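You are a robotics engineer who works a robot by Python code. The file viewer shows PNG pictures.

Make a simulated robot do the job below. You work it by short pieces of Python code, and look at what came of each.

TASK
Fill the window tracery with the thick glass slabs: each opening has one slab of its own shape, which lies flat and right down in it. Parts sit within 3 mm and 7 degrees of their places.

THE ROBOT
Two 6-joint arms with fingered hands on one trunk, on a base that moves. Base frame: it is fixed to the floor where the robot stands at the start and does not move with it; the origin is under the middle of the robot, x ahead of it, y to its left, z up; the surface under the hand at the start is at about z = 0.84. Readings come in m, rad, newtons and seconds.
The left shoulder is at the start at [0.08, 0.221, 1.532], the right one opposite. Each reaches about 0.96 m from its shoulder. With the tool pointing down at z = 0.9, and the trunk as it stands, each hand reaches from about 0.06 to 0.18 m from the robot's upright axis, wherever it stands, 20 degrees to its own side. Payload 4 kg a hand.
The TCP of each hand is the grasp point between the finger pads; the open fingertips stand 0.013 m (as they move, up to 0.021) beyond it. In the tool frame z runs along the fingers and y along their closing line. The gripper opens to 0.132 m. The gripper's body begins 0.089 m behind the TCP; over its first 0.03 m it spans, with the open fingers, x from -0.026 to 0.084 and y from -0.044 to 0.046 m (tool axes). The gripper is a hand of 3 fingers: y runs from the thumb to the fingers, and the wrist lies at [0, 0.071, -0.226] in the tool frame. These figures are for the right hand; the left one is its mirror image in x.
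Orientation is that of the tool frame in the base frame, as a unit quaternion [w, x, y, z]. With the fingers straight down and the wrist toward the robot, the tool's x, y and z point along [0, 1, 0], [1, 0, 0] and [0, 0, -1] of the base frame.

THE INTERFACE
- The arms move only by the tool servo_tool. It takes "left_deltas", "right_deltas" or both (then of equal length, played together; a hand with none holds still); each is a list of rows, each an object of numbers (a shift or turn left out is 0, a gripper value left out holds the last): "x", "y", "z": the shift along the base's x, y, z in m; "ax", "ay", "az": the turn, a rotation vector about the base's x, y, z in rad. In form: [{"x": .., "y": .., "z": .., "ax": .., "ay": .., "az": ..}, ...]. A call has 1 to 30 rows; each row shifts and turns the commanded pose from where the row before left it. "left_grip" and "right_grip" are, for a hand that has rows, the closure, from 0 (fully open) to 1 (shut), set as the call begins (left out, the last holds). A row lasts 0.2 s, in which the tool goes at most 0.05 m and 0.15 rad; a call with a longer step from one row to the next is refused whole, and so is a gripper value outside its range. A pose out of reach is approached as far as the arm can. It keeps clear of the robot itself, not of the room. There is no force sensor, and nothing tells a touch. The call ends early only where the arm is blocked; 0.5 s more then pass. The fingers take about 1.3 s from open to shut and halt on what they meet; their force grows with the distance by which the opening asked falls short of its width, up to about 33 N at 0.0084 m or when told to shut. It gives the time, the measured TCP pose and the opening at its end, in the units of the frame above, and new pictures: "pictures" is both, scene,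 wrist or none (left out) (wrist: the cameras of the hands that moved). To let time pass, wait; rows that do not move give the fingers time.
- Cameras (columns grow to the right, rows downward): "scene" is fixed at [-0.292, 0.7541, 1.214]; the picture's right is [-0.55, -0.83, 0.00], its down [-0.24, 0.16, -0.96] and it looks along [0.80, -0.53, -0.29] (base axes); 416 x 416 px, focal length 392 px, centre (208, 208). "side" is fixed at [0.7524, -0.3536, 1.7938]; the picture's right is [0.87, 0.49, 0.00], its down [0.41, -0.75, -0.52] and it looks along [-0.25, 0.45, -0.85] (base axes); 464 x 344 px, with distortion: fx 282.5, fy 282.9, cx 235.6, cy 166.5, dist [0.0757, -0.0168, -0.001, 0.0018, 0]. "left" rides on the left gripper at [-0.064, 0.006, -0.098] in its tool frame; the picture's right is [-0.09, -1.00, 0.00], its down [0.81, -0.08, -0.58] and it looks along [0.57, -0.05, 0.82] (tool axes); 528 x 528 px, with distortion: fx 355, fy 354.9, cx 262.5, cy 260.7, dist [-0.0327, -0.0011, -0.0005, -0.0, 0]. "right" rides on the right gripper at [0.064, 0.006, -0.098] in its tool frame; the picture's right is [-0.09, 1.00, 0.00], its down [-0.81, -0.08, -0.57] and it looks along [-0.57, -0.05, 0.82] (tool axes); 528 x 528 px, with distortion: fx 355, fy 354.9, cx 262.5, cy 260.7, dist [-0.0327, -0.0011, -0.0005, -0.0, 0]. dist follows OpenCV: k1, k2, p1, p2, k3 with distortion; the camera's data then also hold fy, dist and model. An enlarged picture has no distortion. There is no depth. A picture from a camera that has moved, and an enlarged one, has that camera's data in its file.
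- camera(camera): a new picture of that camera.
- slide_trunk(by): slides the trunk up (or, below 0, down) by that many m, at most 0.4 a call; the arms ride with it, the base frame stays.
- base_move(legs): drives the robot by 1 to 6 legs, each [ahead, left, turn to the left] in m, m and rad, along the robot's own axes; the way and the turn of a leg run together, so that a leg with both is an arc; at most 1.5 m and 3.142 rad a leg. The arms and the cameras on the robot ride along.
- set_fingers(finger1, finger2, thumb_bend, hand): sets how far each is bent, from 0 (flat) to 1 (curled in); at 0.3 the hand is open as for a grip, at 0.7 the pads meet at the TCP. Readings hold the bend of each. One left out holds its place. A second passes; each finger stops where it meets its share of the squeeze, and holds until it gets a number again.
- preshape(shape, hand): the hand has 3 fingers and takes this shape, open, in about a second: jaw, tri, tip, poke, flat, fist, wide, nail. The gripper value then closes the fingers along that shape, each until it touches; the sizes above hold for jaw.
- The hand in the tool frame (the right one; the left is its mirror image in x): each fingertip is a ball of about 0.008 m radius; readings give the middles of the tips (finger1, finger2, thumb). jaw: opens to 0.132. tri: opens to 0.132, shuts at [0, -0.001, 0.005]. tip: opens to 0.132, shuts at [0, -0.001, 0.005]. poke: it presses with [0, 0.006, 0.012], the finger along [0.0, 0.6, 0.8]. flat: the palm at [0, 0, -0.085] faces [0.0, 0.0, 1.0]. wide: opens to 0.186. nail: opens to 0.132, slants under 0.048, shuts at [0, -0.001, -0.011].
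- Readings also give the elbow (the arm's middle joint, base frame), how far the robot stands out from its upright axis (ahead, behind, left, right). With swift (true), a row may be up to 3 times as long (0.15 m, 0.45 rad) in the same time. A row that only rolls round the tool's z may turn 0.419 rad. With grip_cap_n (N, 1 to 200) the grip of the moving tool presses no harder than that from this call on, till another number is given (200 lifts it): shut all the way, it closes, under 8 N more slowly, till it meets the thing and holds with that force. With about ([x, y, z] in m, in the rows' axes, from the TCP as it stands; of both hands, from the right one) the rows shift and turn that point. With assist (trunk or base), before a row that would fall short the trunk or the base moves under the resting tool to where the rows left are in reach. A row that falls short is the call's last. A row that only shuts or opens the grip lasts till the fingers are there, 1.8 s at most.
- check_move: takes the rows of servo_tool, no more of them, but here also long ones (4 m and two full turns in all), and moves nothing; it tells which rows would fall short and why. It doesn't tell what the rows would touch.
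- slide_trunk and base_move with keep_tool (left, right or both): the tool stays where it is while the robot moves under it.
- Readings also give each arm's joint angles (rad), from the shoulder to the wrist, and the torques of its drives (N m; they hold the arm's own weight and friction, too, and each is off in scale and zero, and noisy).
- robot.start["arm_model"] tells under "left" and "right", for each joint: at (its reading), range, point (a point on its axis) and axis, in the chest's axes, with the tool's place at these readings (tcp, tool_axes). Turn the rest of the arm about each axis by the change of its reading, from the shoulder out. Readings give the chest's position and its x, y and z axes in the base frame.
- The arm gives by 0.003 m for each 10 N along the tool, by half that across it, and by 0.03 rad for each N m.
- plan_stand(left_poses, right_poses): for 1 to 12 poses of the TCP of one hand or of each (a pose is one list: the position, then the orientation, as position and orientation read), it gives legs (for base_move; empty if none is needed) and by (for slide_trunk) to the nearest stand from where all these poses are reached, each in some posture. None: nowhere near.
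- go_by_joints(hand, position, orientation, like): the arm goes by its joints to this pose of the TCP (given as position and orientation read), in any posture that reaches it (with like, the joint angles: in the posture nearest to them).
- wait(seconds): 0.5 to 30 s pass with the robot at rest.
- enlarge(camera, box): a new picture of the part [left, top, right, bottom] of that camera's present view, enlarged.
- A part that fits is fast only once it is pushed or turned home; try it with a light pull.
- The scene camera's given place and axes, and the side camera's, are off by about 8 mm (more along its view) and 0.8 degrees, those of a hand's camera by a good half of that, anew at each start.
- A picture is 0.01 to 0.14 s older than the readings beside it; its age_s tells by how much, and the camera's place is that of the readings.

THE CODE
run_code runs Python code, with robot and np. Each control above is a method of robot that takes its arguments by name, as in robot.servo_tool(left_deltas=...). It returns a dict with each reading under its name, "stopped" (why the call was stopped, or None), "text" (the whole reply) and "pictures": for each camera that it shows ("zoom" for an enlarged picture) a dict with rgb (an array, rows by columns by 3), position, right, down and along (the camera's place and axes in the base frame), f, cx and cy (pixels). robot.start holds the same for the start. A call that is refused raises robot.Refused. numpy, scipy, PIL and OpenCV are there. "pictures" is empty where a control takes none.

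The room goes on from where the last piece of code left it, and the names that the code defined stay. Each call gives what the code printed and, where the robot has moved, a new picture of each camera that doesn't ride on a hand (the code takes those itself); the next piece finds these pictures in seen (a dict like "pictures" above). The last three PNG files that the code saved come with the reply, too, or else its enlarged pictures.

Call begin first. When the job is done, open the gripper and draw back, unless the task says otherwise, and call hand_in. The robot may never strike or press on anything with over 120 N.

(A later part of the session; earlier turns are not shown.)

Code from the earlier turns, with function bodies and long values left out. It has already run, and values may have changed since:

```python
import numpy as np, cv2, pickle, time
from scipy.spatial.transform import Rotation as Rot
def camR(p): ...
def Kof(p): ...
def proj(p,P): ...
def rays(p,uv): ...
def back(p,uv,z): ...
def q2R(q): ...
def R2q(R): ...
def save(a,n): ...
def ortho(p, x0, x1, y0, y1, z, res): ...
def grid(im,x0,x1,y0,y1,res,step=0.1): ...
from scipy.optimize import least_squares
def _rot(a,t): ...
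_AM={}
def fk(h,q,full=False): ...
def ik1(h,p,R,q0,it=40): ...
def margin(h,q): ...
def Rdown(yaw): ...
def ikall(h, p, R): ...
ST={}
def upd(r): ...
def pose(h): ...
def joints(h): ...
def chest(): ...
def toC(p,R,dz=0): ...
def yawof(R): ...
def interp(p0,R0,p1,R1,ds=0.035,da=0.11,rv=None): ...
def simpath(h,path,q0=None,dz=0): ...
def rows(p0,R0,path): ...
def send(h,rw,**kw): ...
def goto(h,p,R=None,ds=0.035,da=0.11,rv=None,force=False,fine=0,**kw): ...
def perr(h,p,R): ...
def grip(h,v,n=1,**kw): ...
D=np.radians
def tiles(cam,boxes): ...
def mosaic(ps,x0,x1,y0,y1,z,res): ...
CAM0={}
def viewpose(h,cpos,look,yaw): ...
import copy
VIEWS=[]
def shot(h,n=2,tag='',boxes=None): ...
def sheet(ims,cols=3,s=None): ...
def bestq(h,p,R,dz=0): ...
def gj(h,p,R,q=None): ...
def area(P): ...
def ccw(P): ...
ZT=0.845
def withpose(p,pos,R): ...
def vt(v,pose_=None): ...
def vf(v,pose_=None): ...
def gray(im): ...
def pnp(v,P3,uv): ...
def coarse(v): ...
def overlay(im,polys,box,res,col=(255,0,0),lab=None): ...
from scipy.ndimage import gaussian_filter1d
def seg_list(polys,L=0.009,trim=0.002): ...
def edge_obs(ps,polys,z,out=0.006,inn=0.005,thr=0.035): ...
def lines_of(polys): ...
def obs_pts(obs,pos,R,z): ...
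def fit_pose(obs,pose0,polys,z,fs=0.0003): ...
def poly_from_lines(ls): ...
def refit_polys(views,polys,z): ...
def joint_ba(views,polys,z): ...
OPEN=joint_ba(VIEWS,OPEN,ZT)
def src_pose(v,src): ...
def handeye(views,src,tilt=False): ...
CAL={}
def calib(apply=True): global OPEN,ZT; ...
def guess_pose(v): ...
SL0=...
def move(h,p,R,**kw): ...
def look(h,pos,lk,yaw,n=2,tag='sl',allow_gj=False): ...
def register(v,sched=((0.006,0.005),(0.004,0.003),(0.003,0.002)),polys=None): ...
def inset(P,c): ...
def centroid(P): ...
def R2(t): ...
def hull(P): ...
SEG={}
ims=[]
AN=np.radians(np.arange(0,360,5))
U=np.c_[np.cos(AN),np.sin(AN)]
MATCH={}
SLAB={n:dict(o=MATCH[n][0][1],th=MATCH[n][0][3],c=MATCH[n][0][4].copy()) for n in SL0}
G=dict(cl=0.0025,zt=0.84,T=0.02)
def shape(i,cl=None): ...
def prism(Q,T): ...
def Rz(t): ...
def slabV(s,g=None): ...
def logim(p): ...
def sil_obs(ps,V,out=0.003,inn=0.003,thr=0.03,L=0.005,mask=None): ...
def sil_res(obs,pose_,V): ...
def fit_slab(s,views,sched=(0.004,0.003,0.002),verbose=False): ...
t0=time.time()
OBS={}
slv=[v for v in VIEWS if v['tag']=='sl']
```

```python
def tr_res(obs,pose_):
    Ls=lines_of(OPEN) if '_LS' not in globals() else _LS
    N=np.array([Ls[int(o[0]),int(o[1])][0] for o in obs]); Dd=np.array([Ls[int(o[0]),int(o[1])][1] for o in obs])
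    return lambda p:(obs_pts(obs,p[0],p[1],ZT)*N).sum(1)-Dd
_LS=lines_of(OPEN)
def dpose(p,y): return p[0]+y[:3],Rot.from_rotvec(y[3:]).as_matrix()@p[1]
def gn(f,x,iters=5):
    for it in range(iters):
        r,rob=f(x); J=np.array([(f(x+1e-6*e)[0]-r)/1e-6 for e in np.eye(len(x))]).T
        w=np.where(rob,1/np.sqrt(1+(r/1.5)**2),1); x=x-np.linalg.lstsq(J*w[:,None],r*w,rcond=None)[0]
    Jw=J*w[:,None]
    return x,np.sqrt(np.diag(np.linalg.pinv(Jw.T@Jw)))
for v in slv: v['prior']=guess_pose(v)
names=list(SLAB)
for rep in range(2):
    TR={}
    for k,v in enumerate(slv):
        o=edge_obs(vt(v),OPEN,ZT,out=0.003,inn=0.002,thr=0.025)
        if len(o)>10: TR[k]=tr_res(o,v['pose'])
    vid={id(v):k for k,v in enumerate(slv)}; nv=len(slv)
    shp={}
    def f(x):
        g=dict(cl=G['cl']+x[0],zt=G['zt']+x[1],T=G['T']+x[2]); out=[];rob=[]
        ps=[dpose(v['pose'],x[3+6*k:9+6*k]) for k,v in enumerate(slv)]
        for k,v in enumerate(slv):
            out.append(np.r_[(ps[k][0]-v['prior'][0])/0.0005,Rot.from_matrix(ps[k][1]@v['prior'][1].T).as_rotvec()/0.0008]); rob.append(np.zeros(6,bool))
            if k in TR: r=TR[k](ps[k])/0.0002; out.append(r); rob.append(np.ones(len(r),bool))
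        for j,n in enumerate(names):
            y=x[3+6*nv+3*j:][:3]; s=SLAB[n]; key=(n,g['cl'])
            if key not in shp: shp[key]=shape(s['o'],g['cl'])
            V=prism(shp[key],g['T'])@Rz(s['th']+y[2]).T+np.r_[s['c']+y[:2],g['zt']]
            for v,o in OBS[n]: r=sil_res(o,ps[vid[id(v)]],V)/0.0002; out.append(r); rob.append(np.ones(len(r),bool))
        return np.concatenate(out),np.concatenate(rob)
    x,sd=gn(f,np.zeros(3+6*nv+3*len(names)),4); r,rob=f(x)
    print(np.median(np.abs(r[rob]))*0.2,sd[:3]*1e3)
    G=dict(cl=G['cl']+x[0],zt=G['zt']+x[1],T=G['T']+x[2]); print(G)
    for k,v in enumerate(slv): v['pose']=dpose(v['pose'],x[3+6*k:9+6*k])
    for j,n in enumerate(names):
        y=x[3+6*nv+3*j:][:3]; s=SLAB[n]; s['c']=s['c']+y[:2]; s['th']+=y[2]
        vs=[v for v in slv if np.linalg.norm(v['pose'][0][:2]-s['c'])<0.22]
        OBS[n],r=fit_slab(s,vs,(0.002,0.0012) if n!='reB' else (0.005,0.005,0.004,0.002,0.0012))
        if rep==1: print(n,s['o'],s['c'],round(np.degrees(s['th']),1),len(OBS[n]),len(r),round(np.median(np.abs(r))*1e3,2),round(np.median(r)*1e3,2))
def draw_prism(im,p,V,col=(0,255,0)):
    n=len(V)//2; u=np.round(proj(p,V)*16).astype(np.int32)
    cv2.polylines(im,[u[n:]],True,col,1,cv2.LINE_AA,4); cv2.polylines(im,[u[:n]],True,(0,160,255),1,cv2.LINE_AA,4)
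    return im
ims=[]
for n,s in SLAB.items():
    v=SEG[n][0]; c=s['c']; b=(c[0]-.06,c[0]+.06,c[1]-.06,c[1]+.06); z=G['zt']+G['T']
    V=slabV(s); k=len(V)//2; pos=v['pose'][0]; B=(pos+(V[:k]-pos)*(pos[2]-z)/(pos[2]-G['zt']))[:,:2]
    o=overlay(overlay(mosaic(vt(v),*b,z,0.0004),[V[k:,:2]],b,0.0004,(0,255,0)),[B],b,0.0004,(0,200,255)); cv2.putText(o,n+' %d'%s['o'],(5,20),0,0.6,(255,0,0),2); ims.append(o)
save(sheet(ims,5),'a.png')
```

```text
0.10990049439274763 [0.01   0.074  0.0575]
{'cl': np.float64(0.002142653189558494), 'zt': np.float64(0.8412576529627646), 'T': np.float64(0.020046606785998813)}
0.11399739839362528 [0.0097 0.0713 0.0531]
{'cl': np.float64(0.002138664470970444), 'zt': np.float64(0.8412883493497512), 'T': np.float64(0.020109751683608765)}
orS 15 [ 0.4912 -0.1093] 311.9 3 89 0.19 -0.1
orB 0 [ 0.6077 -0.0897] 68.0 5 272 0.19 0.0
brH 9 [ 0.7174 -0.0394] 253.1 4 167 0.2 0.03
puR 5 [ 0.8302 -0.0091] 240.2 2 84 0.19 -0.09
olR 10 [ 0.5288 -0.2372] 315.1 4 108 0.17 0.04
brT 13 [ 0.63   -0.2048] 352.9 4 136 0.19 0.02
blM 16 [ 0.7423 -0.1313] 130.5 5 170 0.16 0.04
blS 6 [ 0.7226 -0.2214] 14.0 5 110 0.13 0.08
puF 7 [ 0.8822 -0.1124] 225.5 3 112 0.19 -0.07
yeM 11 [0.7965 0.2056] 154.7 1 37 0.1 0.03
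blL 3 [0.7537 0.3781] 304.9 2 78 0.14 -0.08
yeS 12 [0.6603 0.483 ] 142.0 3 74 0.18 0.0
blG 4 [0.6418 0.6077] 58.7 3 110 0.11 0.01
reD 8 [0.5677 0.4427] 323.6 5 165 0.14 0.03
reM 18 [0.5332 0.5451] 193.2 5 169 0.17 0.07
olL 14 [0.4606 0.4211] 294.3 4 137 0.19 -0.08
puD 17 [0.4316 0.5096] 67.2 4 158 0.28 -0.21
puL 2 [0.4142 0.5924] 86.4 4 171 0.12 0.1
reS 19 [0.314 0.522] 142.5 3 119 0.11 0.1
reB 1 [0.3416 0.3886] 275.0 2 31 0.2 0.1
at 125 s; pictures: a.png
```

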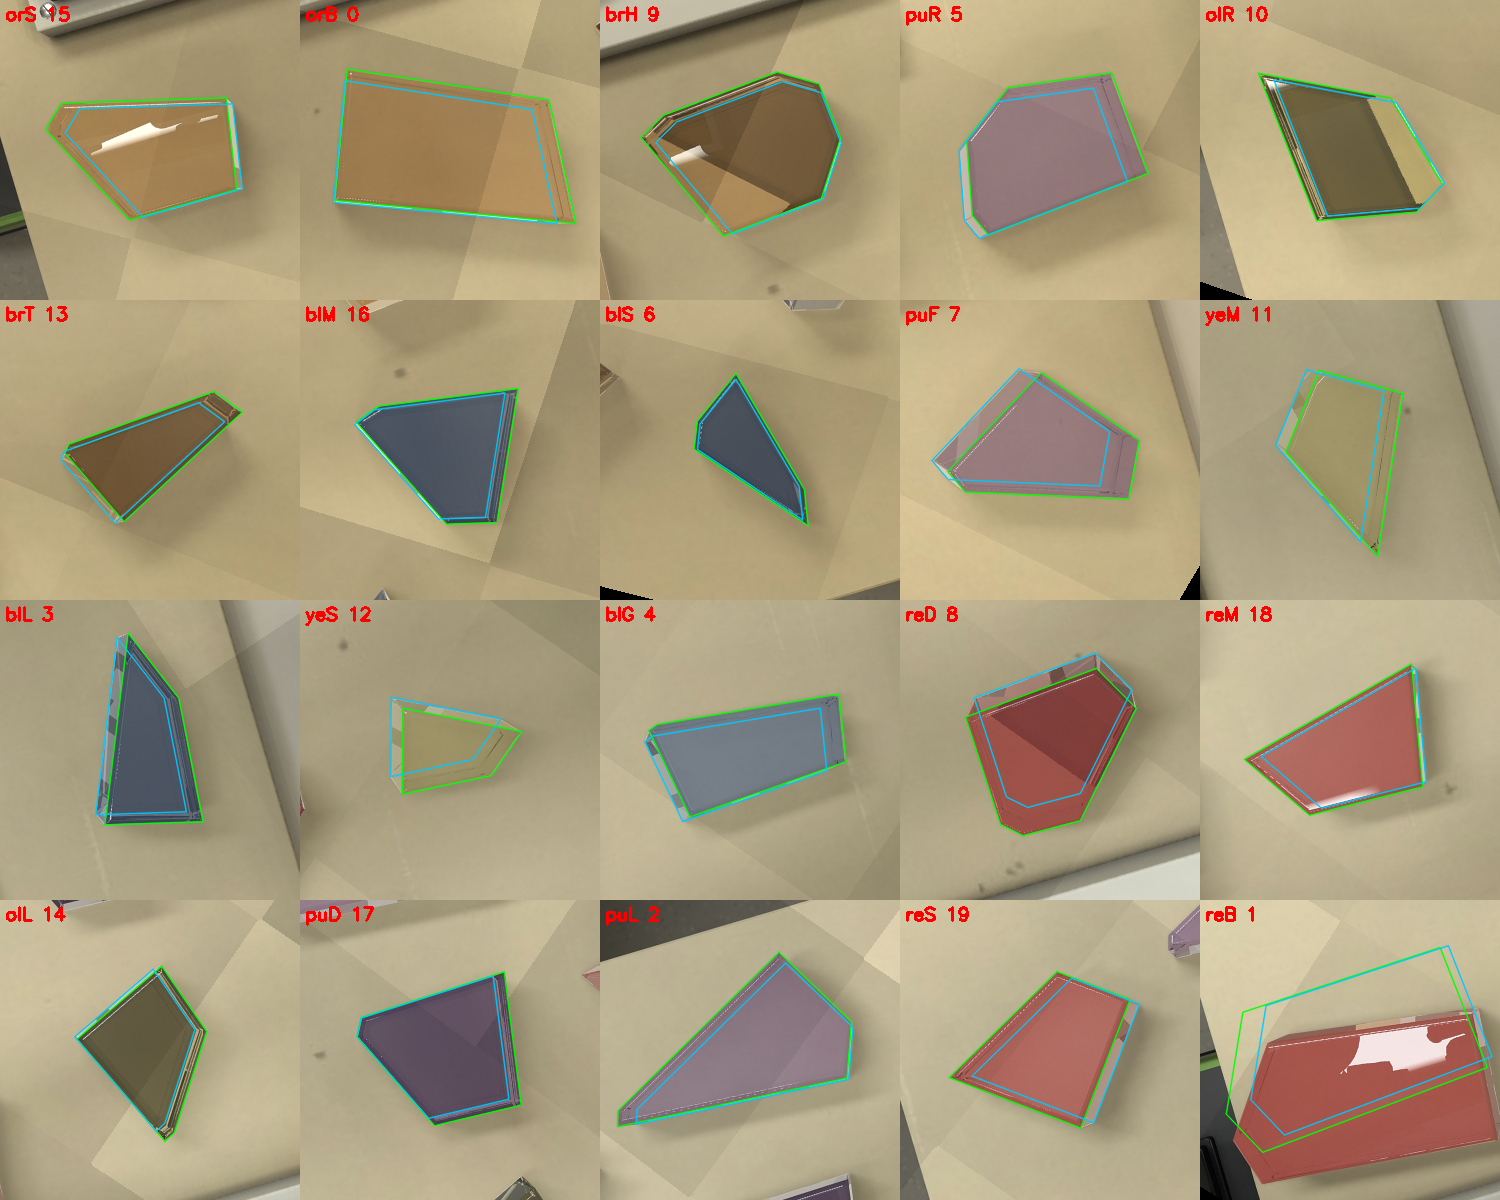

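```python
SLAB['reB'].update(th=D(263),c=np.array([0.3465,0.369]))
vs=[v for v in slv if np.linalg.norm(v['pose'][0][:2]-SLAB['reB']['c'])<0.22]
OBS['reB'],r=fit_slab(SLAB['reB'],vs,(0.005,0.004,0.002,0.0012)); print(SLAB['reB'],len(r),np.median(np.abs(r)))
pickle.dump(dict(OPEN=OPEN,ZT=ZT,G=G,SLAB=SLAB,CAL=CAL,CAM0=CAM0),open('model.pkl','wb'))
goto('left',[0.42,0.45,1.0],Rdown(D(150)))
FK={}
for shp_ in ['jaw','tip','tri','nail']:
    upd(robot.preshape(shape=shp_,hand='left')); FK[shp_]=[]
    for g in ([0,0.1,0.2,0.3,0.4,0.5,0.6,0.7,0.8,0.9,1.0] if shp_=='jaw' else [0.3,0.5,0.7,0.85]):
        grip('left',g); FK[shp_].append((g,ST['left_width'],np.array(ST['left_fingertips']),ST['left_bend']))
        print(shp_,g,ST['left_width'],ST['left_bend'],np.array(ST['left_fingertips']).ravel()*1e3)
upd(robot.preshape(shape='jaw',hand='left')); grip('left',0.62)
u=proj(robot.start['pictures']['scene'],pose('left')[0]); print(u)
save(tiles('scene',[[u[0]-45,u[1]-70,u[0]+45,u[1]+20]])[0]['rgb'],'a.png')
save(robot.camera(camera='left')['pictures']['left']['rgb'],'b.png')
```

```text
{'o': 1, 'th': np.float64(4.623780942722446), 'c': array([0.3481, 0.369 ])} 106 0.00017087779677995278
jaw 0 0.1318 [0.3, 0.3, 0.3] [-12.6  74.4   5.1  12.9  74.    5.1   0.5 -75.6   3.9]
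jaw 0.1 0.1187 [0.35, 0.35, 0.34] [-12.6  66.1   6.1  11.5  64.8   5.6   0.2 -67.2   4.9]
jaw 0.2 0.1037 [0.38, 0.38, 0.38] [-12.1  60.    5.   12.8  60.3   4.9   0.3 -62.5   3.5]
jaw 0.3 0.0839 [0.44, 0.44, 0.45] [-12.   50.5   5.8  12.1  50.4   5.5   0.5 -48.9   4.2]
jaw 0.4 0.078 [0.46, 0.46, 0.46] [-12.6  46.8   4.9  12.   46.8   4.5  -0.3 -48.    3.8]
jaw 0.5 0.0654 [0.5, 0.5, 0.5] [-12.3  40.9   5.   12.7  41.6   4.9   0.1 -41.5   3.9]
jaw 0.6 0.0519 [0.54, 0.54, 0.54] [-12.3  33.6   6.1  12.3  34.1   5.8   0.  -34.8   3.2]
jaw 0.7 0.0384 [0.58, 0.58, 0.58] [-12.7  26.8   5.2  12.   26.6   5.    0.3 -28.3   3.6]
jaw 0.8 0.0263 [0.62, 0.62, 0.62] [-11.5  21.6   5.6  12.   21.1   4.6  -0.1 -22.4   4.8]
jaw 0.9 0.0138 [0.66, 0.67, 0.66] [-12.1  13.8   4.6  11.7  13.6   5.    0.5 -15.6   4.3]
jaw 1.0 0.0002 [0.73, 0.73, 0.76] [-11.8   0.6   2.2  11.8   1.2   2.1   1.    3.3  -1.2]
tip 0.3 0.0924 [0.42, 0.42, 0.42] [-11.7  54.    4.5  12.3  53.3   5.7  -0.4 -54.9   3.8]
tip 0.5 0.0648 [0.5, 0.5, 0.5] [-12.8  39.8   5.   12.1  40.    4.5  -0.5 -41.3   3.6]
tip 0.7 0.0398 [0.58, 0.58, 0.58] [-11.9  28.6   5.2  11.8  27.9   5.3   0.1 -29.    4.4]
tip 0.85 0.0187 [0.65, 0.65, 0.64] [-12.2  16.2   5.3  12.   16.7   5.3   0.4 -17.2   4. ]
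tri 0.3 0.0892 [0.43, 0.43, 0.43] [-12.1  52.6   4.9  12.1  52.7   5.5  -0.4 -54.3   4.2]
tri 0.5 0.0655 [0.5, 0.5, 0.5] [-11.5  41.6   4.7  11.9  41.1   4.6  -0.4 -42.6   4.3]
tri 0.7 0.0372 [0.59, 0.59, 0.59] [-11.6  26.6   4.2  11.5  26.2   5.3  -0.2 -25.8   4.2]
tri 0.85 0.0178 [0.67, 0.67, 0.65] [-12.   13.6   4.2  11.8  13.5   4.2   0.2 -13.8   1.4]
nail 0.3 0.0909 [0.42, 0.42, 0.42] [-12.1  54.7   5.3  12.6  54.6   4.8  -1.1 -55.    4. ]
nail 0.5 0.0664 [0.52, 0.53, 0.48] [-11.6  37.9   1.9  12.2  37.7   2.4  -1.4 -38.6   0.4]
nail 0.7 0.0394 [0.62, 0.62, 0.48] [-12.1  28.1 -11.5  12.   27.8 -11.4   0.4 -29.1 -11.9]
nail 0.85 0.0201 [0.7, 0.7, 0.48] [-11.5  17.6 -10.7  12.6  18.2 -11.1   0.3 -19.2 -12.2]
[138.3487 201.4222]
at 161 s; pictures: scene, side, a.png, b.png
```

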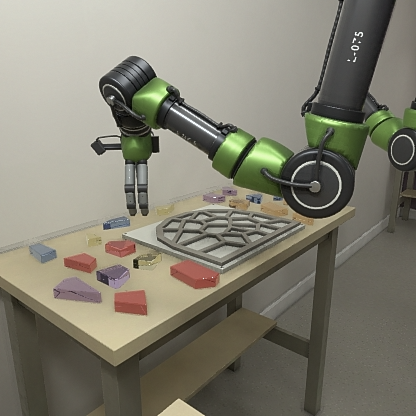

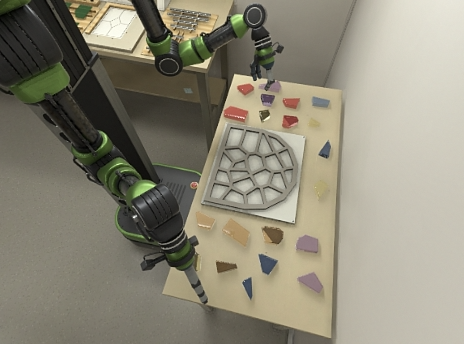

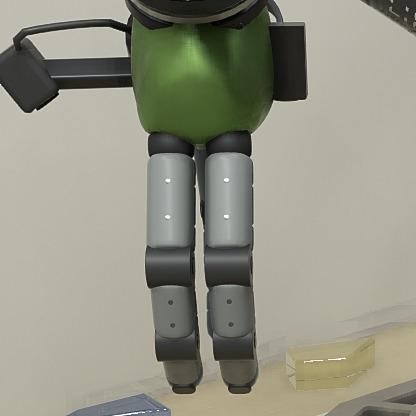

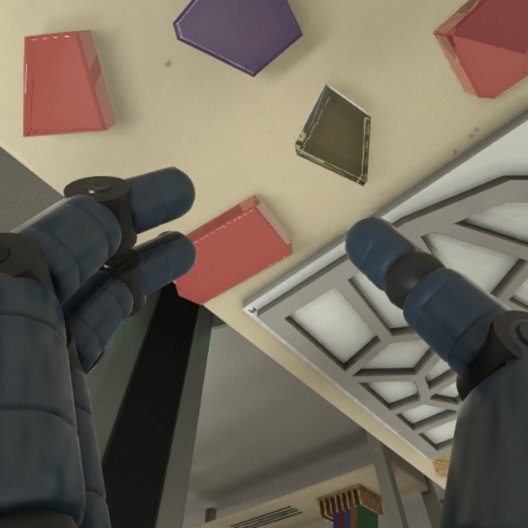

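```python
goto('left',[0.50,0.36,0.97],Rdown(D(88)))
ims=[]
for shp_,g in [('jaw',0.4),('jaw',0.62),('jaw',0.78),('tip',0.62)]:
    if ST['left_shape']!=shp_: upd(robot.preshape(shape=shp_,hand='left'))
    grip('left',g)
    u=proj(robot.start['pictures']['scene'],pose('left')[0])
    t=tiles('scene',[[u[0]-35,u[1]-52,u[0]+35,u[1]+18]])[0]; ims.append(cv2.resize(t['rgb'],None,fx=1.5,fy=1.5,interpolation=cv2.INTER_CUBIC)); print(t['f']*1.5/np.linalg.norm(pose('left')[0]-t['position'])/1000,ST['left_width'])
save(sheet(ims,2),'a.png')
upd(robot.preshape(shape='jaw',hand='left'))
# rib widths
def pdist(p,P):
    A=P;B=np.roll(P,-1,0); t=np.clip(((p-A)*(B-A)).sum(1)/((B-A)**2).sum(1),0,1); return np.linalg.norm(A+t[:,None]*(B-A)-p,axis=1).min()
w=[]
for i,P in enumerate(OPEN):
    for j in range(len(P)):
        m=(P[j]+P[(j+1)%len(P)])/2; w.append(min(pdist(m,Q) for k,Q in enumerate(OPEN) if k!=i))
print(np.sort(w)[[0,5,20,40,60,70]])
```

```text
Traceback (most recent call last):
  File "code25", line 1, in <module>
    goto('left',[0.50,0.36,0.97],Rdown(D(88)))
    ~~~~^^^^^^^^^^^^^^^^^^^^^^^^^^^^^^^^^^^^^^
RuntimeError: bad path {'ok': False, 'margin': -0.075, 'wj': (9, 4), 'elbow': 1.093, 'jump': 0.08, 'q': array([ 0.0646,  0.2844,  1.6314,  0.7525, -2.0819,  1.5076])}
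at 161 s; pictures: none, as the robot has not moved
```

```python
goto('left',[0.52,0.32,0.96],Rdown(D(97)))
ims=[]
for shp_,g in [('jaw',0.4),('jaw',0.62),('jaw',0.78),('tip',0.62)]:
    if ST['left_shape']!=shp_: upd(robot.preshape(shape=shp_,hand='left'))
    grip('left',g)
    u=proj(robot.start['pictures']['scene'],pose('left')[0])
    t=tiles('scene',[[u[0]-35,u[1]-52,u[0]+35,u[1]+18]])[0]; ims.append(cv2.resize(t['rgb'],None,fx=1.5,fy=1.5,interpolation=cv2.INTER_CUBIC)); print(t['f']*1.5/np.linalg.norm(pose('left')[0]-t['position'])/1000,ST['left_width'])
save(sheet(ims,2),'a.png')
upd(robot.preshape(shape='jaw',hand='left'))
def pdist(p,P):
    A=P;B=np.roll(P,-1,0); t=np.clip(((p-A)*(B-A)).sum(1)/((B-A)**2).sum(1),0,1); return np.linalg.norm(A+t[:,None]*(B-A)-p,axis=1).min()
w=[]
for i,P in enumerate(OPEN):
    for j in range(len(P)):
        m=(P[j]+P[(j+1)%len(P)])/2; w.append(min(pdist(m,Q) for k,Q in enumerate(OPEN) if k!=i))
print(np.sort(w)[[0,5,20,40,60,70]])
```

```text
3.658881111471104 0.0789
3.658779908615233 0.0499
3.658779908615233 0.0291
3.658779908615233 0.0494
[0.0086 0.0106 0.0107 0.0107 0.0107 0.0107]
at 171 s; pictures: scene, side, a.png
```

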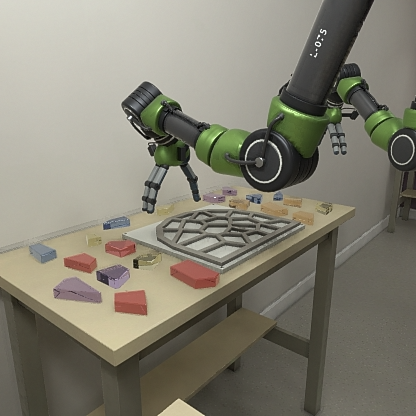

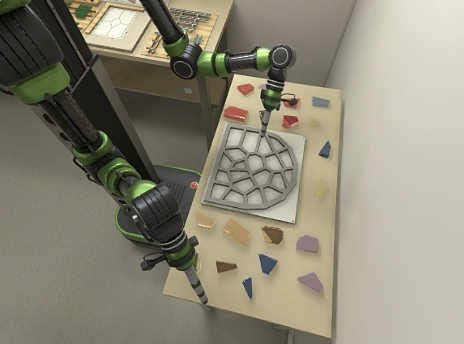

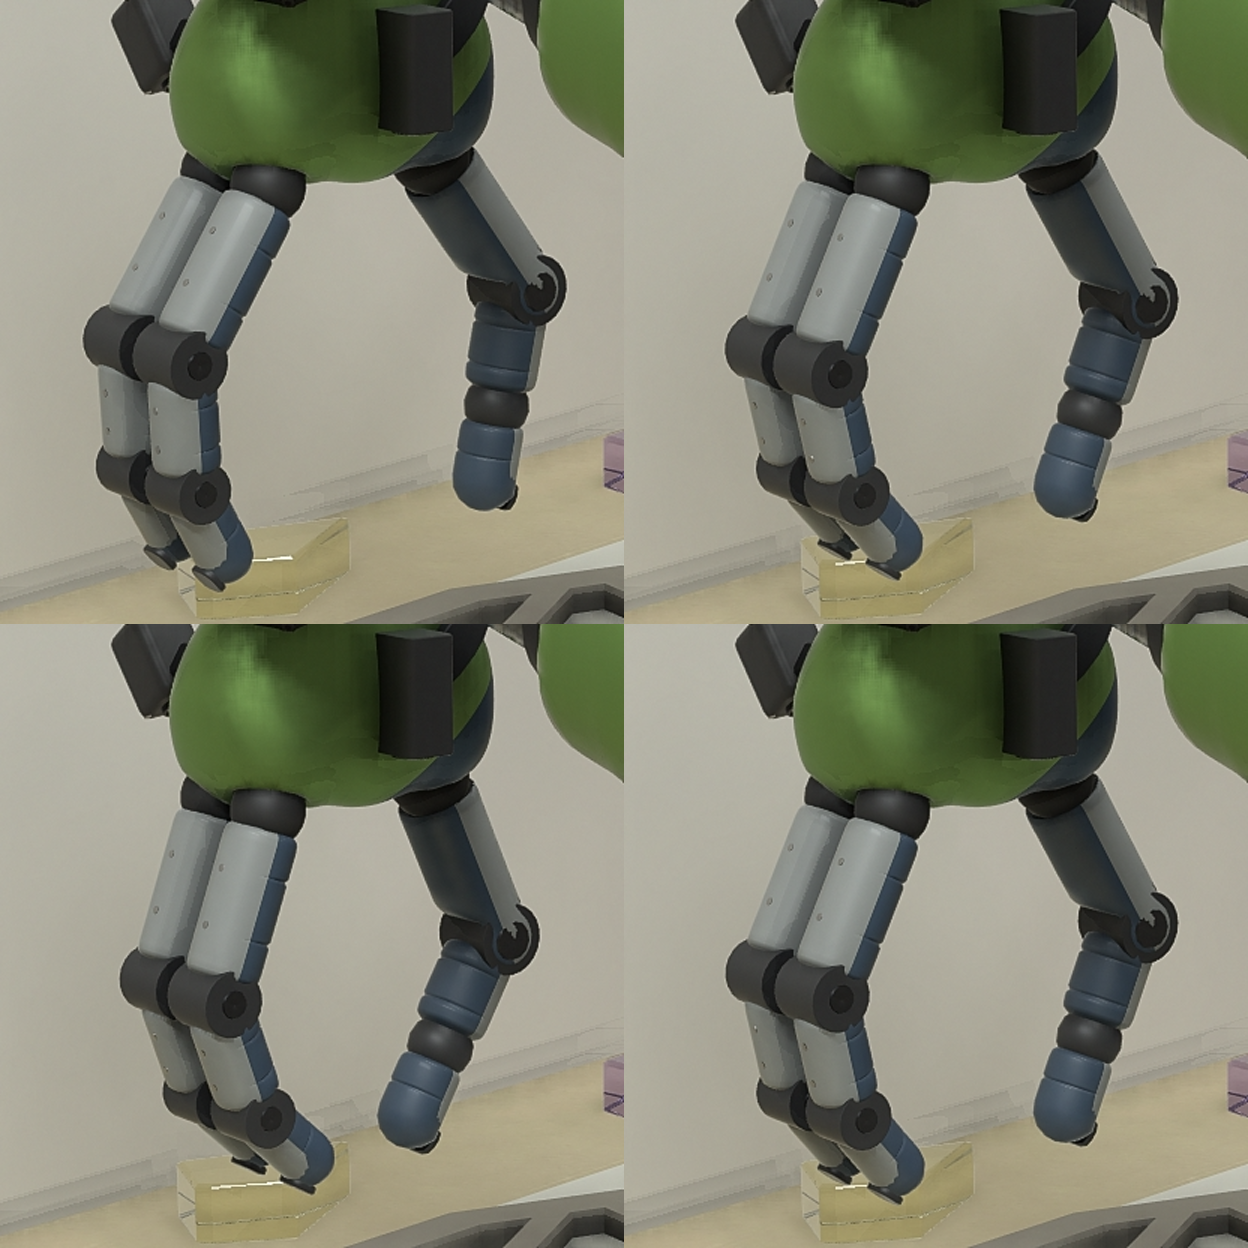

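```python
RB=0.008
def touch(Q,x,sgn):
    # ball at tool x moving along y from side sgn; Q polygon (ccw) in a right-handed 2D frame (x,y). returns y of centre, outward normal, margin to edge ends, edge
    best=None
    for j in range(len(Q)):
        a,b=Q[j],Q[(j+1)%len(Q)]; l=np.hypot(*(b-a)); t=(b-a)/l; n=np.array([t[1],-t[0]])
        if n[1]*sgn<0.3: continue
        y=(n@a+RB-n[0]*x)/n[1]; s=(np.array([x,y])-a)@t
        if 0<=s<=l: return y,n,min(s,l-s),j
    return None
def fric(cs):
    # cs: [(point, outward normal, y-force)], least worst friction angle
    P=np.array([c[0] for c in cs]); N=np.array([c[1] for c in cs]); Fy=np.array([c[2] for c in cs])
    A=np.array([[1,1,1],-P[:,1]]); b=np.array([0,-(P[:,0]*Fy).sum()])
    x0=np.linalg.lstsq(A,b,rcond=None)[0]; nl=np.cross(A[0],A[1]); nl/=np.linalg.norm(nl)
    ts=np.linspace(-0.5,0.5,41); Fx=x0+ts[:,None]*nl
    fn=-(Fx*N[:,0]+Fy*N[:,1]); ft=np.abs(Fx*N[:,1]-Fy*N[:,0])
    return np.degrees(np.arctan2(ft,fn).max(1).min())
GR={}
t0=time.time()
for i in range(20):
    Q0=shape(i); out=[]
    for ph in range(0,360,3):
        e2=np.array([np.cos(D(ph)),np.sin(D(ph))]); e1=np.array([e2[1],-e2[0]]); Q=np.c_[Q0@e1,Q0@e2]
        for s in np.arange(-0.008,0.0081,0.002):
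            c=[touch(Q,s-0.012,1),touch(Q,s+0.012,1),touch(Q,s,-1)]
            if any(a is None for a in c): continue
            mg=min(a[2] for a in c)
            if mg<0.003: continue
            xs=[s-0.012,s+0.012,s]
            fa=fric([(np.array([x,a[0]])-RB*a[1],a[1],f) for x,a,f in zip(xs,c,(-.5,-.5,1))])
            na=max(np.degrees(np.arccos(abs(a[1][1]))) for a in c)
            yf=(c[0][0]+c[1][0])/2; w=yf-c[2][0]-2*RB
            if fa>26 or na>42 or w>0.105: continue
            ym=(yf+c[2][0])/2; dy=c[0][0]-c[1][0]
            cost=(fa/12)**2+(na/35)**2+(s/0.007)**2*0.5+(dy/0.012)**2+max(0,(0.007-mg)/0.003)**2
            out.append(dict(ph=ph,s=s,tcp=e1*s+e2*ym,w=w,fa=fa,na=na,mg=mg,dy=dy,cost=cost,tips=np.array([e1*x+e2*a[0] for x,a in zip(xs,c)]),e2=e2,edges=tuple(a[3] for a in c)))
    out.sort(key=lambda g:g['cost']); GR[i]=out
    seen_=[]; 
    for g in out:
        if all(abs((g['ph']-h['ph']+180)%360-180)>25 for h in seen_): seen_.append(g)
    print(i,len(out),[(g['ph'],round(g['cost'],1),round(g['fa']),round(g['w']*1e3)) for g in seen_[:6]])
print(time.time()-t0)
```

```text
0 330 [(195, np.float64(0.0), 2, 50), (15, np.float64(0.0), 2, 50), (114, np.float64(0.9), 10, 88), (294, np.float64(1.0), 10, 88)]
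1 311 [(15, np.float64(0.0), 2, 54), (195, np.float64(0.0), 2, 54), (285, np.float64(1.1), 3, 99), (117, np.float64(1.4), 12, 103), (90, np.float64(3.3), 17, 93)]
2 81 [(33, np.float64(2.7), 18, 41), (213, np.float64(2.9), 18, 41)]
3 118 [(237, np.float64(0.8), 9, 30), (57, np.float64(0.8), 9, 30)]
4 197 [(45, np.float64(0.3), 6, 34), (225, np.float64(0.3), 6, 34), (138, np.float64(1.1), 11, 72)]
5 212 [(45, np.float64(0.5), 7, 50), (132, np.float64(0.6), 8, 67), (237, np.float64(0.8), 7, 49), (324, np.float64(1.4), 4, 69), (210, np.float64(4.7), 25, 52), (72, np.float64(4.9), 23, 52)]
6 81 [(30, np.float64(1.8), 14, 24), (210, np.float64(1.9), 14, 22), (183, np.float64(3.9), 13, 25)]
7 81 [(231, np.float64(2.1), 9, 42), (27, np.float64(2.6), 17, 44), (288, np.float64(3.0), 17, 58), (204, np.float64(3.3), 19, 41), (84, np.float64(4.2), 10, 52), (153, np.float64(6.1), 24, 67)]
8 128 [(144, np.float64(0.2), 3, 54), (261, np.float64(1.7), 3, 66), (336, np.float64(1.8), 10, 51), (51, np.float64(2.0), 5, 59), (309, np.float64(4.5), 19, 54), (213, np.float64(6.2), 23, 50)]
9 230 [(219, np.float64(0.0), 2, 54), (39, np.float64(0.0), 2, 54), (318, np.float64(0.8), 10, 67), (150, np.float64(0.9), 5, 64), (357, np.float64(2.4), 5, 62), (78, np.float64(5.2), 18, 66)]
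10 158 [(252, np.float64(0.3), 6, 47), (132, np.float64(0.6), 8, 52), (69, np.float64(0.9), 7, 49), (312, np.float64(1.2), 8, 49), (285, np.float64(6.8), 23, 49), (42, np.float64(8.0), 25, 53)]
11 115 [(189, np.float64(0.5), 8, 41), (6, np.float64(2.2), 12, 39), (84, np.float64(2.9), 18, 49), (33, np.float64(3.5), 19, 39), (222, np.float64(6.4), 26, 37), (270, np.float64(6.5), 25, 46)]
12 55 [(309, np.float64(1.4), 13, 26), (129, np.float64(1.5), 12, 27), (27, np.float64(6.1), 25, 38)]
13 112 [(309, np.float64(1.3), 12, 28), (129, np.float64(1.4), 12, 28), (225, np.float64(3.1), 18, 62)]
14 115 [(285, np.float64(0.2), 5, 42), (102, np.float64(2.0), 5, 43), (33, np.float64(2.5), 17, 44), (213, np.float64(3.3), 17, 40)]
15 146 [(147, np.float64(0.5), 7, 45), (327, np.float64(1.1), 7, 44), (231, np.float64(2.3), 4, 66), (300, np.float64(4.6), 23, 46), (258, np.float64(6.0), 24, 60), (39, np.float64(6.1), 23, 73)]
16 73 [(324, np.float64(0.2), 3, 51), (132, np.float64(3.4), 16, 48), (66, np.float64(5.9), 26, 50), (246, np.float64(6.3), 26, 45), (201, np.float64(7.1), 25, 59)]
17 175 [(39, np.float64(0.1), 3, 51), (219, np.float64(0.6), 3, 51), (138, np.float64(2.9), 18, 53), (318, np.float64(3.0), 18, 52), (288, np.float64(3.8), 13, 61)]
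18 153 [(279, np.float64(0.6), 8, 40), (99, np.float64(0.6), 8, 40), (195, np.float64(5.0), 23, 62), (15, np.float64(5.7), 23, 62)]
19 174 [(105, np.float64(0.0), 2, 55), (3, np.float64(1.6), 14, 44), (285, np.float64(1.7), 2, 55), (186, np.float64(1.7), 14, 44)]
4.892696142196655
at 171 s; pictures: none, as the robot has not moved
```

```python
CZS=[1.38,1.44,1.50,1.56]
_c,_Rc=chest()
def qsol(h,p,R,cz):
    pc=_Rc.T@(np.array(p)-np.r_[_c[:2],cz]); Rc=_Rc.T@R
    m=_AM[h]; wt=m['T'].T@(m['pt'][4]-m['tcp']); d=pc+Rc@wt-m['pt'][1]
    if np.linalg.norm(d)>0.705: return None
    az=np.arctan2(d[1],d[0]); rel=(yawof(Rc)-az)%(2*np.pi)
    q0=np.array([az if h=='left' else -az,0.4,1.4,0,-1.4,(rel if h=='left' else -rel)])
    q=ik1(h,pc,Rc,q0,25)
    if q is None: return None
    q=(q+np.pi)%(2*np.pi)-np.pi
    if q[4]>0: q[3]+=np.pi;q[4]*=-1;q[5]+=np.pi; q=(q+np.pi)%(2*np.pi)-np.pi
    if q[2]<0: return None
    return q
def reach(h,xy,yaw,zs):
    out={}
    for cz in CZS:
        qs=[qsol(h,[xy[0],xy[1],z],Rdown(yaw),cz) for z in zs]
        if any(q is None for q in qs): continue
        m=min(margin(h,q).min() for q in qs)
        if m>0.07 and len({np.sign(q[5]) for q in qs})==1: out[cz]=(int(np.sign(qs[0][5])),m)
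    return out
def digit_pts(g,openx=0.0):
    # spheres (x,y,dz,r) along the last links, in the slab's own frame
    w=g['w']; bf=D(np.interp(w,[0.025,0.05,0.08,0.11],[62,52,38,25])); bt=D(np.interp(w,[0.025,0.05,0.08,0.11],[33,24,10,0])); out=[]
    for k,(t,sg,b) in enumerate(zip(g['tips'],(1,1,-1),(bf,bf,bt))):
        for l,r in((0,0.0088),(0.005,0.0095),(0.011,0.0095),(0.019,0.0105)):
            out.append(np.r_[t+sg*g['e2']*(openx+l*np.sin(b)),l*np.cos(b),r,k])
    return np.array(out)
def pdist_many(p,P):
    A=P;E=np.roll(P,-1,0)-P; d=p[:,None]-A; t=np.clip((d*E).sum(2)/(E**2).sum(1),0,1)
    dist=np.linalg.norm(d-t[...,None]*E,axis=2).min(1); ins=((E[:,0]*d[...,1]-E[:,1]*d[...,0])>0).all(1)
    return np.where(ins,0,dist)
def need_h(pts,P):
    # least height of the tip centres over the top of prism P
    d=pdist_many(pts[:,:2],P); return np.where(d<pts[:,3],np.sqrt(np.maximum(pts[:,3]**2-d**2,0))-pts[:,2],-1)
CEN=[centroid(P) for P in OPEN]; SEAT=[shape(i)+CEN[i] for i in range(20)]
BYO={s['o']:n for n,s in SLAB.items()}
def tablepoly(i): s=SLAB[BYO[i]]; return shape(i)@R2(s['th']).T+s['c']
t0=time.time(); CAND={}
for i in range(20):
    s=SLAB[BYO[i]]; byph={}
    for g in GR[i]:
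        if g['cost']<max(4.0,GR[i][0]['cost']+1.5): byph.setdefault(g['ph'],[]).append(g)
    CAND[i]=[]
    for ph,gs in byph.items():
        g=gs[0]; pk=s['c']+R2(s['th'])@g['tcp']; pl=CEN[i]+g['tcp']; rr={}
        for h in('left','right'):
            a=reach(h,pk,D(ph)+s['th'],(0.86,0.92)); b=reach(h,pl,D(ph),(0.88,0.92)) if a else {}
            if a and b: rr[h]=(a,b)
        for g in gs[:4]:
            g=dict(g,reach=rr); pts=digit_pts(g,0.002); P=pts.copy(); P[:,:2]+=CEN[i]; g['blk']={}
            for j in range(20):
                if j!=i and np.linalg.norm(CEN[j]-CEN[i])<0.13:
                    hh=need_h(P,SEAT[j])
                    if hh.max()>-0.002: g['blk'][j]=(hh[:8].max(),hh[8:].max())
            P=digit_pts(g,0.007); P[:,:2]=P[:,:2]@R2(s['th']).T+s['c']
            g['tblk']={j for j in range(20) if j!=i and need_h(P,tablepoly(j)).max()>-0.007}
            CAND[i].append(g)
    def same(g): return [h[0] for h,(a,b) in g['reach'].items() if any(cz in b and a[cz][0]==b[cz][0] for cz in a)]
    d=[g for g in CAND[i] if same(g)]; e=[g for g in CAND[i] if g['reach']]
    print(i,BYO[i],len(CAND[i]),'direct',len(d),[(g['ph'],round(float(g['cost']),1),same(g)) for g in sorted(d,key=lambda g:g['cost'])[:1]],sorted({g['ph'] for g in d}),'swing',[(g['ph'],round(float(g['cost']),1)) for g in sorted(e,key=lambda g:g['cost'])[:1]])
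print(time.time()-t0)
```

```text
0 orB 131 direct 4 [(111, 1.5, ['r'])] [111] swing [(195, 0.0)]
1 reB 137 direct 0 [] [] swing [(195, 0.0)]
2 puL 24 direct 12 [(213, 2.9, ['l'])] [207, 210, 213] swing [(213, 2.9)]
3 blL 47 direct 0 [] [] swing [(234, 1.4)]
4 blG 80 direct 16 [(138, 1.1, ['l'])] [132, 135, 138, 141] swing [(138, 1.1)]
5 puR 106 direct 7 [(324, 1.4, ['r'])] [321, 324, 327, 330] swing [(324, 1.4)]
6 blS 37 direct 0 [] [] swing [(189, 2.1)]
7 puF 26 direct 0 [] [] swing []
8 reD 69 direct 41 [(144, 0.2, ['l'])] [132, 135, 138, 141, 144, 147, 150, 153, 246, 249, 252, 258, 261, 264, 267] swing [(144, 0.2)]
9 brH 128 direct 38 [(213, 0.3, ['r'])] [204, 207, 210, 213, 309, 312, 315, 318, 321, 324] swing [(216, 0.0)]
10 olR 81 direct 60 [(252, 0.3, ['r'])] [126, 129, 132, 135, 138, 141, 240, 243, 246, 249, 252, 255, 258, 309, 312, 315, 318, 321] swing [(252, 0.3)]
11 yeM 50 direct 0 [] [] swing []
12 yeS 25 direct 0 [] [] swing [(129, 1.5)]
13 brT 38 direct 24 [(129, 1.4, ['r'])] [123, 126, 129, 132, 303, 306] swing [(129, 1.4)]
14 olL 47 direct 5 [(279, 0.8, ['l'])] [276, 279] swing [(285, 0.2)]
15 orS 71 direct 70 [(147, 0.5, ['l', 'r'])] [135, 138, 141, 144, 147, 150, 153, 156, 231, 234, 252, 255, 303, 306, 309, 312, 321, 324, 327, 330, 333, 336] swing [(147, 0.5)]
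16 blM 34 direct 0 [] [] swing [(324, 0.2)]
17 puD 80 direct 30 [(219, 0.6, ['l'])] [54, 117, 120, 123, 126, 135, 138, 210, 213, 216, 219, 222, 225, 228, 231] swing [(219, 0.6)]
18 reM 52 direct 0 [] [] swing [(99, 0.6)]
19 reS 78 direct 20 [(186, 1.7, ['l'])] [180, 183, 186, 189, 192] swing [(105, 0.0)]
37.64842343330383
at 171 s; pictures: none, as the robot has not moved
```

```python
t0=time.time()
CZS=[1.32,1.38,1.44,1.50,1.56]
_pr={}
for i in range(20):
    s=SLAB[BYO[i]]
    for g in CAND[i]:
        k=(i,g['ph'])
        if k not in _pr:
            pl=CEN[i]+g['tcp']; pk=s['c']+R2(s['th'])@g['tcp']
            _pr[k]={h:(reach(h,pk,D(g['ph'])+s['th'],(0.86,0.92)),reach(h,pl,D(g['ph']),(0.88,0.92))) for h in('left','right')}
        g['rr']=_pr[k]; mode=None
        for h,(a,b) in g['rr'].items():
            if b:
                m=2 if not a else (0 if {v[0] for v in a.values()}&{v[0] for v in b.values()} else 1)
                if mode is None or m<mode[0]: mode=(m,h)
        g['mode']=mode
print(time.time()-t0)
OPT={}
for i in range(20):
    d={}
    for g in CAND[i]:
        if g['mode'] is None: continue
        mf=sum(1<<j for j,b in g['blk'].items() if b[0]>0.001); mt=sum(1<<j for j,b in g['blk'].items() if b[1]>0.001); tb=sum(1<<j for j in g['tblk'])
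        c=0.3*g['cost']+[0,0.2,0.4][g['mode'][0]]
        if (mf,mt,tb) not in d or c<d[mf,mt,tb][0]: d[mf,mt,tb]=(c,g)
    OPT[i]=[(k,c,g) for k,(c,g) in d.items()]
from functools import lru_cache
@lru_cache(None)
def bestg(i,done):
    b=None
    for k,((mf,mt,tb),c,g) in enumerate(OPT[i]):
        n=bool(mf&done)+bool(mt&done); cc=c+[0,1.0,1.5][n]+(2 if tb&~done else 0)
        if b is None or cc<b[0]: b=(cc,k,n)
    return b
def total(o):
    d=0;t=0
    for i in o: t+=bestg(i,d)[0]; d|=1<<i
    return t
rng=np.random.default_rng(0); best=(99,None)
for rep in range(6):
    o=[int(a) for a in rng.permutation(20)]; c=total(o); N=12000
    for it in range(N):
        Tm=0.5*(1-it/N)+0.01; o2=o[:]; o2.insert(int(rng.integers(20)),o2.pop(int(rng.integers(20)))); c2=total(o2)
        if c2<c or rng.random()<np.exp((c-c2)/Tm): o,c=o2,c2
        if c<best[0]: best=(c,o[:])
    print(c)
ORDER=best[1]; d=0; PLAN={}
for i in ORDER:
    cc,k,n=bestg(i,d); g=OPT[i][k][2]; PLAN[i]=g
    print(i,BYO[i],'ph',g['ph'],'fa',round(g['fa']),'na',round(g['na']),'w',round(g['w']*1e3),'dy',round(g['dy']*1e3),'mg',round(g['mg']*1e3),g['mode'],'blocked',n,{j:np.round(np.array(b)*1e3,1).tolist() for j,b in g['blk'].items() if d>>j&1},g['tblk']); d|=1<<i
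def planpic():
    b=(0.34,0.73,-0.06,0.36); rs=0.0004; im=mosaic(vt(VIEWS[0]),*b,ZT,rs); im=overlay(im,SEAT,b,rs,(255,0,0),['%d/%d'%(i,ORDER.index(i)) for i in range(20)])
    for i,g in PLAN.items():
        col=tuple(int(a) for a in np.random.default_rng(i).integers(0,255,3)); u=[(int((t[0]+CEN[i][0]-b[0])/rs),int((b[3]-t[1]-CEN[i][1])/rs)) for t in g['tips']]
        for a in u: cv2.circle(im,a,20,col,2)
        cv2.line(im,u[0],u[2],col,1); cv2.line(im,u[1],u[2],col,1)
    return im
save(planpic(),'a.png')
```

```text
29.267182111740112
14.64681535180568
14.646815351805678
14.646815351805678
14.64681535180568
14.646815351805678
14.646815351805678
0 orB ph 195 fa 2 na 2 w 50 dy -1 mg 31 (1, 'right') blocked 0 {} set()
14 olL ph 279 fa 9 na 7 w 43 dy -3 mg 6 (0, 'left') blocked 0 {} set()
10 olR ph 252 fa 6 na 6 w 47 dy 2 mg 8 (0, 'right') blocked 0 {} set()
17 puD ph 219 fa 3 na 3 w 51 dy 1 mg 5 (0, 'left') blocked 0 {} {14}
6 blS ph 189 fa 7 na 33 w 24 dy -4 mg 5 (1, 'right') blocked 0 {} set()
7 puF ph 288 fa 17 na 17 w 58 dy 7 mg 8 (1, 'right') blocked 0 {} set()
13 brT ph 129 fa 12 na 12 w 28 dy 5 mg 13 (0, 'right') blocked 0 {} set()
16 blM ph 324 fa 3 na 3 w 51 dy -1 mg 6 (1, 'right') blocked 0 {} set()
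1 reB ph 117 fa 12 na 12 w 103 dy 4 mg 6 (2, 'left') blocked 0 {} set()
19 reS ph 186 fa 14 na 14 w 44 dy -4 mg 7 (0, 'left') blocked 0 {} set()
11 yeM ph 189 fa 8 na 7 w 41 dy -3 mg 7 (2, 'left') blocked 0 {} set()
18 reM ph 99 fa 8 na 8 w 40 dy 3 mg 8 (1, 'left') blocked 0 {} set()
8 reD ph 249 fa 15 na 15 w 64 dy 6 mg 7 (0, 'left') blocked 0 {} set()
9 brH ph 216 fa 2 na 2 w 54 dy -1 mg 8 (0, 'right') blocked 0 {} set()
12 yeS ph 129 fa 12 na 12 w 27 dy -5 mg 6 (1, 'left') blocked 2 {10: [7.2, -1000.0], 13: [-1000.0, 7.2]} set()
15 orS ph 147 fa 7 na 7 w 45 dy 3 mg 12 (0, 'left') blocked 2 {13: [7.3, -1000.0], 17: [-1000.0, 7.3]} set()
4 blG ph 225 fa 6 na 6 w 34 dy -2 mg 17 (0, 'left') blocked 0 {} set()
3 blL ph 234 fa 13 na 12 w 30 dy 2 mg 18 (1, 'left') blocked 0 {} set()
5 puR ph 324 fa 4 na 20 w 69 dy 4 mg 5 (0, 'right') blocked 1 {6: [7.2, -1000.0], 7: [7.2, -1000.0]} set()
2 puL ph 213 fa 18 na 17 w 41 dy 8 mg 15 (0, 'left') blocked 2 {1: [7.2, -1000.0], 3: [-1000.0, 7.3]} set()
at 171 s; pictures: a.png
```

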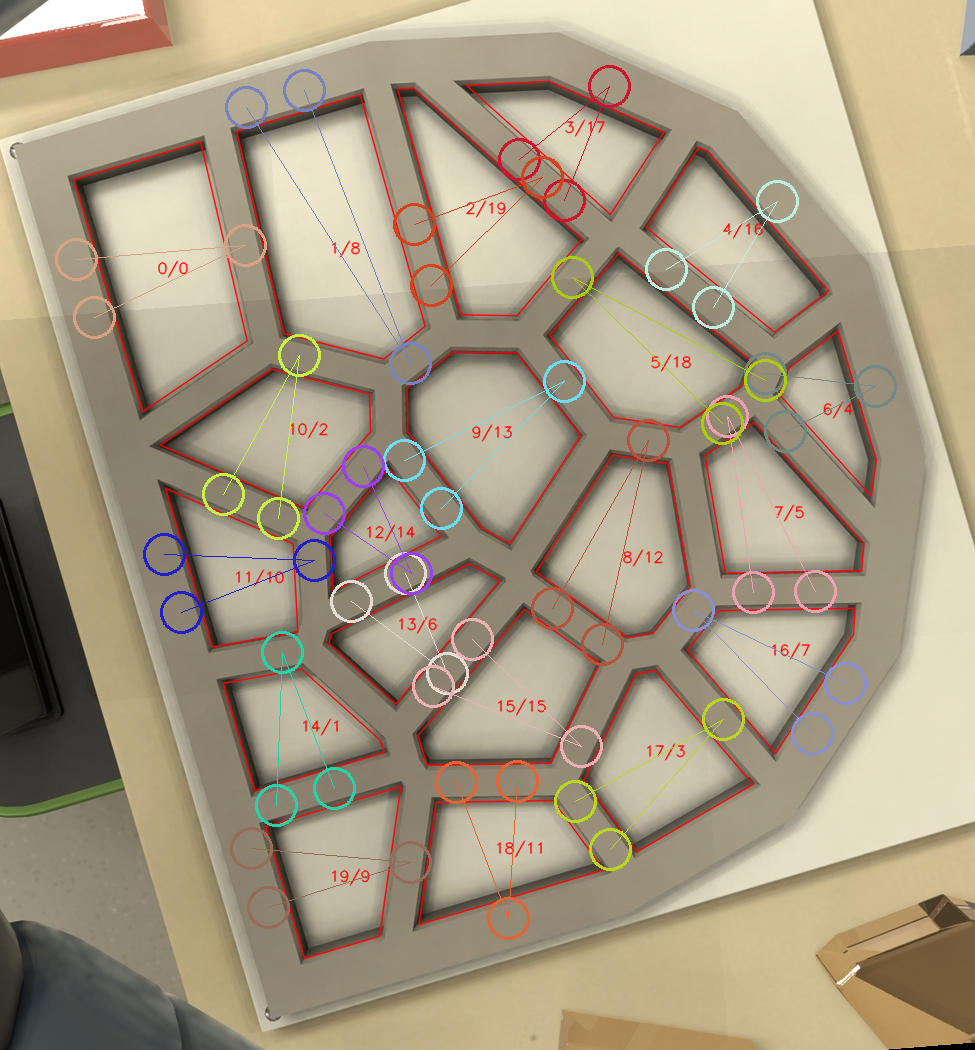

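```python
pickle.dump(dict(OPEN=OPEN,ZT=ZT,G=G,SLAB=SLAB,CAL=CAL,CAM0=CAM0,PLAN=PLAN,ORDER=ORDER),open('model.pkl','wb'))
PLACED={}
def tcp_from_cam(h,cp):
    t,Rr=CAL[h,'tcp']; R=cp[1]@Rr.T; return cp[0]-R@t,R
def snap(h,P3=None,full_tiles=0,pad=14,tag=''):
    # picture; optional sharp tile round the 3D points P3
    v=dict(h=h,full=robot.camera(camera=h)['pictures'][h],st=copy.deepcopy(ST),tag=tag); v['pose']=guess_pose(v); v['prior']=v['pose']; bx=[]
    if P3 is not None:
        u=proj(vf(v),P3); c=(u.min(0)+u.max(0))/2; s=min(528,max(90,(u.max(0)-u.min(0)).max()+2*pad)); a=np.clip(c-s/2,0,528-s); bx.append([a[0],a[1],a[0]+s,a[1]+s])
    if full_tiles: bx+=[[0,0,272,272],[256,0,528,272],[0,256,272,528],[256,256,528,528]]
    v['tiles']=tiles(h,bx); return v
def finger_spheres(v,grow=0.0):
    h=v['h']; p,R=tcp_from_cam(h,v['pose']); tips=np.array(v['st'][h+'_fingertips']); out=[]
    for k,t in enumerate(tips):
        w=2*abs(t[1])-0.016; sg=1 if k<2 else -1
        b=D(np.interp(w,[0.025,0.05,0.08,0.11],[62,52,38,25] if k<2 else [33,24,10,0]))
        d=np.array([0,sg*np.sin(b),-np.cos(b)]); b2=b-D(35 if k<2 else 0); d2=np.array([0,sg*np.sin(b2),-np.cos(b2)])
        for l in(0,0.005,0.01,0.015): out.append(np.r_[p+R@(t+d*l),0.0092+l*0.1+grow])
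        for l in np.arange(0,0.06,0.006): out.append(np.r_[p+R@(t+d*0.02+d2*l),0.013+l*0.1+grow])
    return np.array(out)
def occl(v,prisms=(),grow=0.001):
    S=finger_spheres(v,grow); pos,Rc=v['pose']; hs=[]
    for V in prisms:
        Q=(V-pos)@Rc
        if (Q[:,2]>0.02).all(): hs.append((cv2.convexHull((Q[:,:2]/Q[:,2:]*1000).astype(np.float32)),Q[:,2].mean()))
    def m(c,mg=0.002):
        d=c-pos; L=np.linalg.norm(d); d=d/L; e=S[:,:3]-pos
        if (np.linalg.norm(np.cross(e,d),axis=1)<S[:,3]+mg*0.5).any(): return True
        q=Rc.T@d; u=(float(q[0]/q[2]*1000),float(q[1]/q[2]*1000))
        return any(cv2.pointPolygonTest(H,u,True)>-mg/L*1000 for H,z in hs)
    return m
def draw(v,Vs=(),k=0,balls=True,scale=1.0):
    p=vt(v)[k] if k is not None else vf(v); im=p['rgb'].copy()
    for V in Vs: draw_prism(im,p,V)
    if balls:
        tp,R=tcp_from_cam(v['h'],v['pose'])
        for t in v['st'][v['h']+'_fingertips']:
            c=tp+R@np.array(t); d=c-p['position']; d/=np.linalg.norm(d); a=np.cross(d,[1,0,0]); a/=np.linalg.norm(a); b=np.cross(d,a)
            u=proj(p,c+RB*(np.cos(AN)[:,None]*a+np.sin(AN)[:,None]*b)); cv2.polylines(im,[np.round(u*16).astype(np.int32)],True,(255,255,0),1,cv2.LINE_AA,4)
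    return im
def fit_flat(i,v,s,z=None,sched=(0.003,0.002,0.0012),others=()):
    s=dict(s); g=dict(G,zt=G['zt'] if z is None else z); m=occl(v,others)
    for w in sched:
        o=sil_obs(vt(v),slabV(s,g),w,w,mask=m,L=0.004)
        f=lambda x:sil_res(o,v['pose'],slabV(dict(o=i,c=s['c']+x[:2],th=s['th']+x[2]),dict(g,zt=g['zt']+x[3])))
        x=least_squares(lambda x:np.r_[f(x),x[3]*0.3,x[:2]*0.02,x[2]*0.001],np.zeros(4),loss='soft_l1',f_scale=0.0002).x; r=f(x); s['c']=s['c']+x[:2]; s['th']+=x[2]; g['zt']+=x[3]
    return s,g['zt'],r
def width2g(w): return float(np.clip(1-w/0.132,0,1))
def trunk_to(cz):
    d=cz-ST['chest position'][2]
    if abs(d)>0.015: upd(robot.slide_trunk(by=float(d),keep_tool='both'))
def pickpose(i,g,z):
    s=SLAB[BYO[i]]; return np.r_[s['c']+R2(s['th'])@g['tcp'],z],Rdown(D(g['ph'])+s['th'])
i=14; h='left'; g=PLAN[i]; print(g['rr'][h])
p,R=pickpose(i,g,1.0)
goto(h,[0.47,0.40,1.0],Rdown(D(130)))
move(h,p,R)
grip(h,width2g(g['w']+0.018))
p,R=pickpose(i,g,0.895); goto(h,p,R,fine=0); upd(robot.wait(seconds=0.5))
print(perr(h,p,R)*1e3,ST['left_width'],g['w'])
s=SLAB[BYO[i]]; v=snap(h,slabV(s),pad=50); s2,z2,r=fit_flat(i,v,s); print((s2['c']-s['c'])*1e3,np.degrees(s2['th']-s['th']),z2,len(r),np.median(np.abs(r)))
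save(sheet([draw(v,[slabV(s2,dict(G,zt=z2))]),draw(v,[],None)],2),'a.png')
```

```text
({1.38: (-1, np.float64(0.08127168474893764)), 1.44: (-1, np.float64(0.11156297226501977)), 1.5: (-1, np.float64(0.145208807907796)), 1.56: (-1, np.float64(0.1860514069269481))}, {1.56: (-1, np.float64(0.0758831230499657))})
by joints {'ok': False, 'margin': -0.359, 'wj': (13, 5), 'elbow': 1.09, 'jump': 0.11}
[-1.0304 -0.4215 -0.9     2.8517  5.2816 -2.4606] 0.0604 0.04251261071089328
[0.5743 0.7101] 0.14298567237227533 0.8399317376304328 43 9.97980127186135e-05
at 183 s; pictures: scene, side, a.png
```

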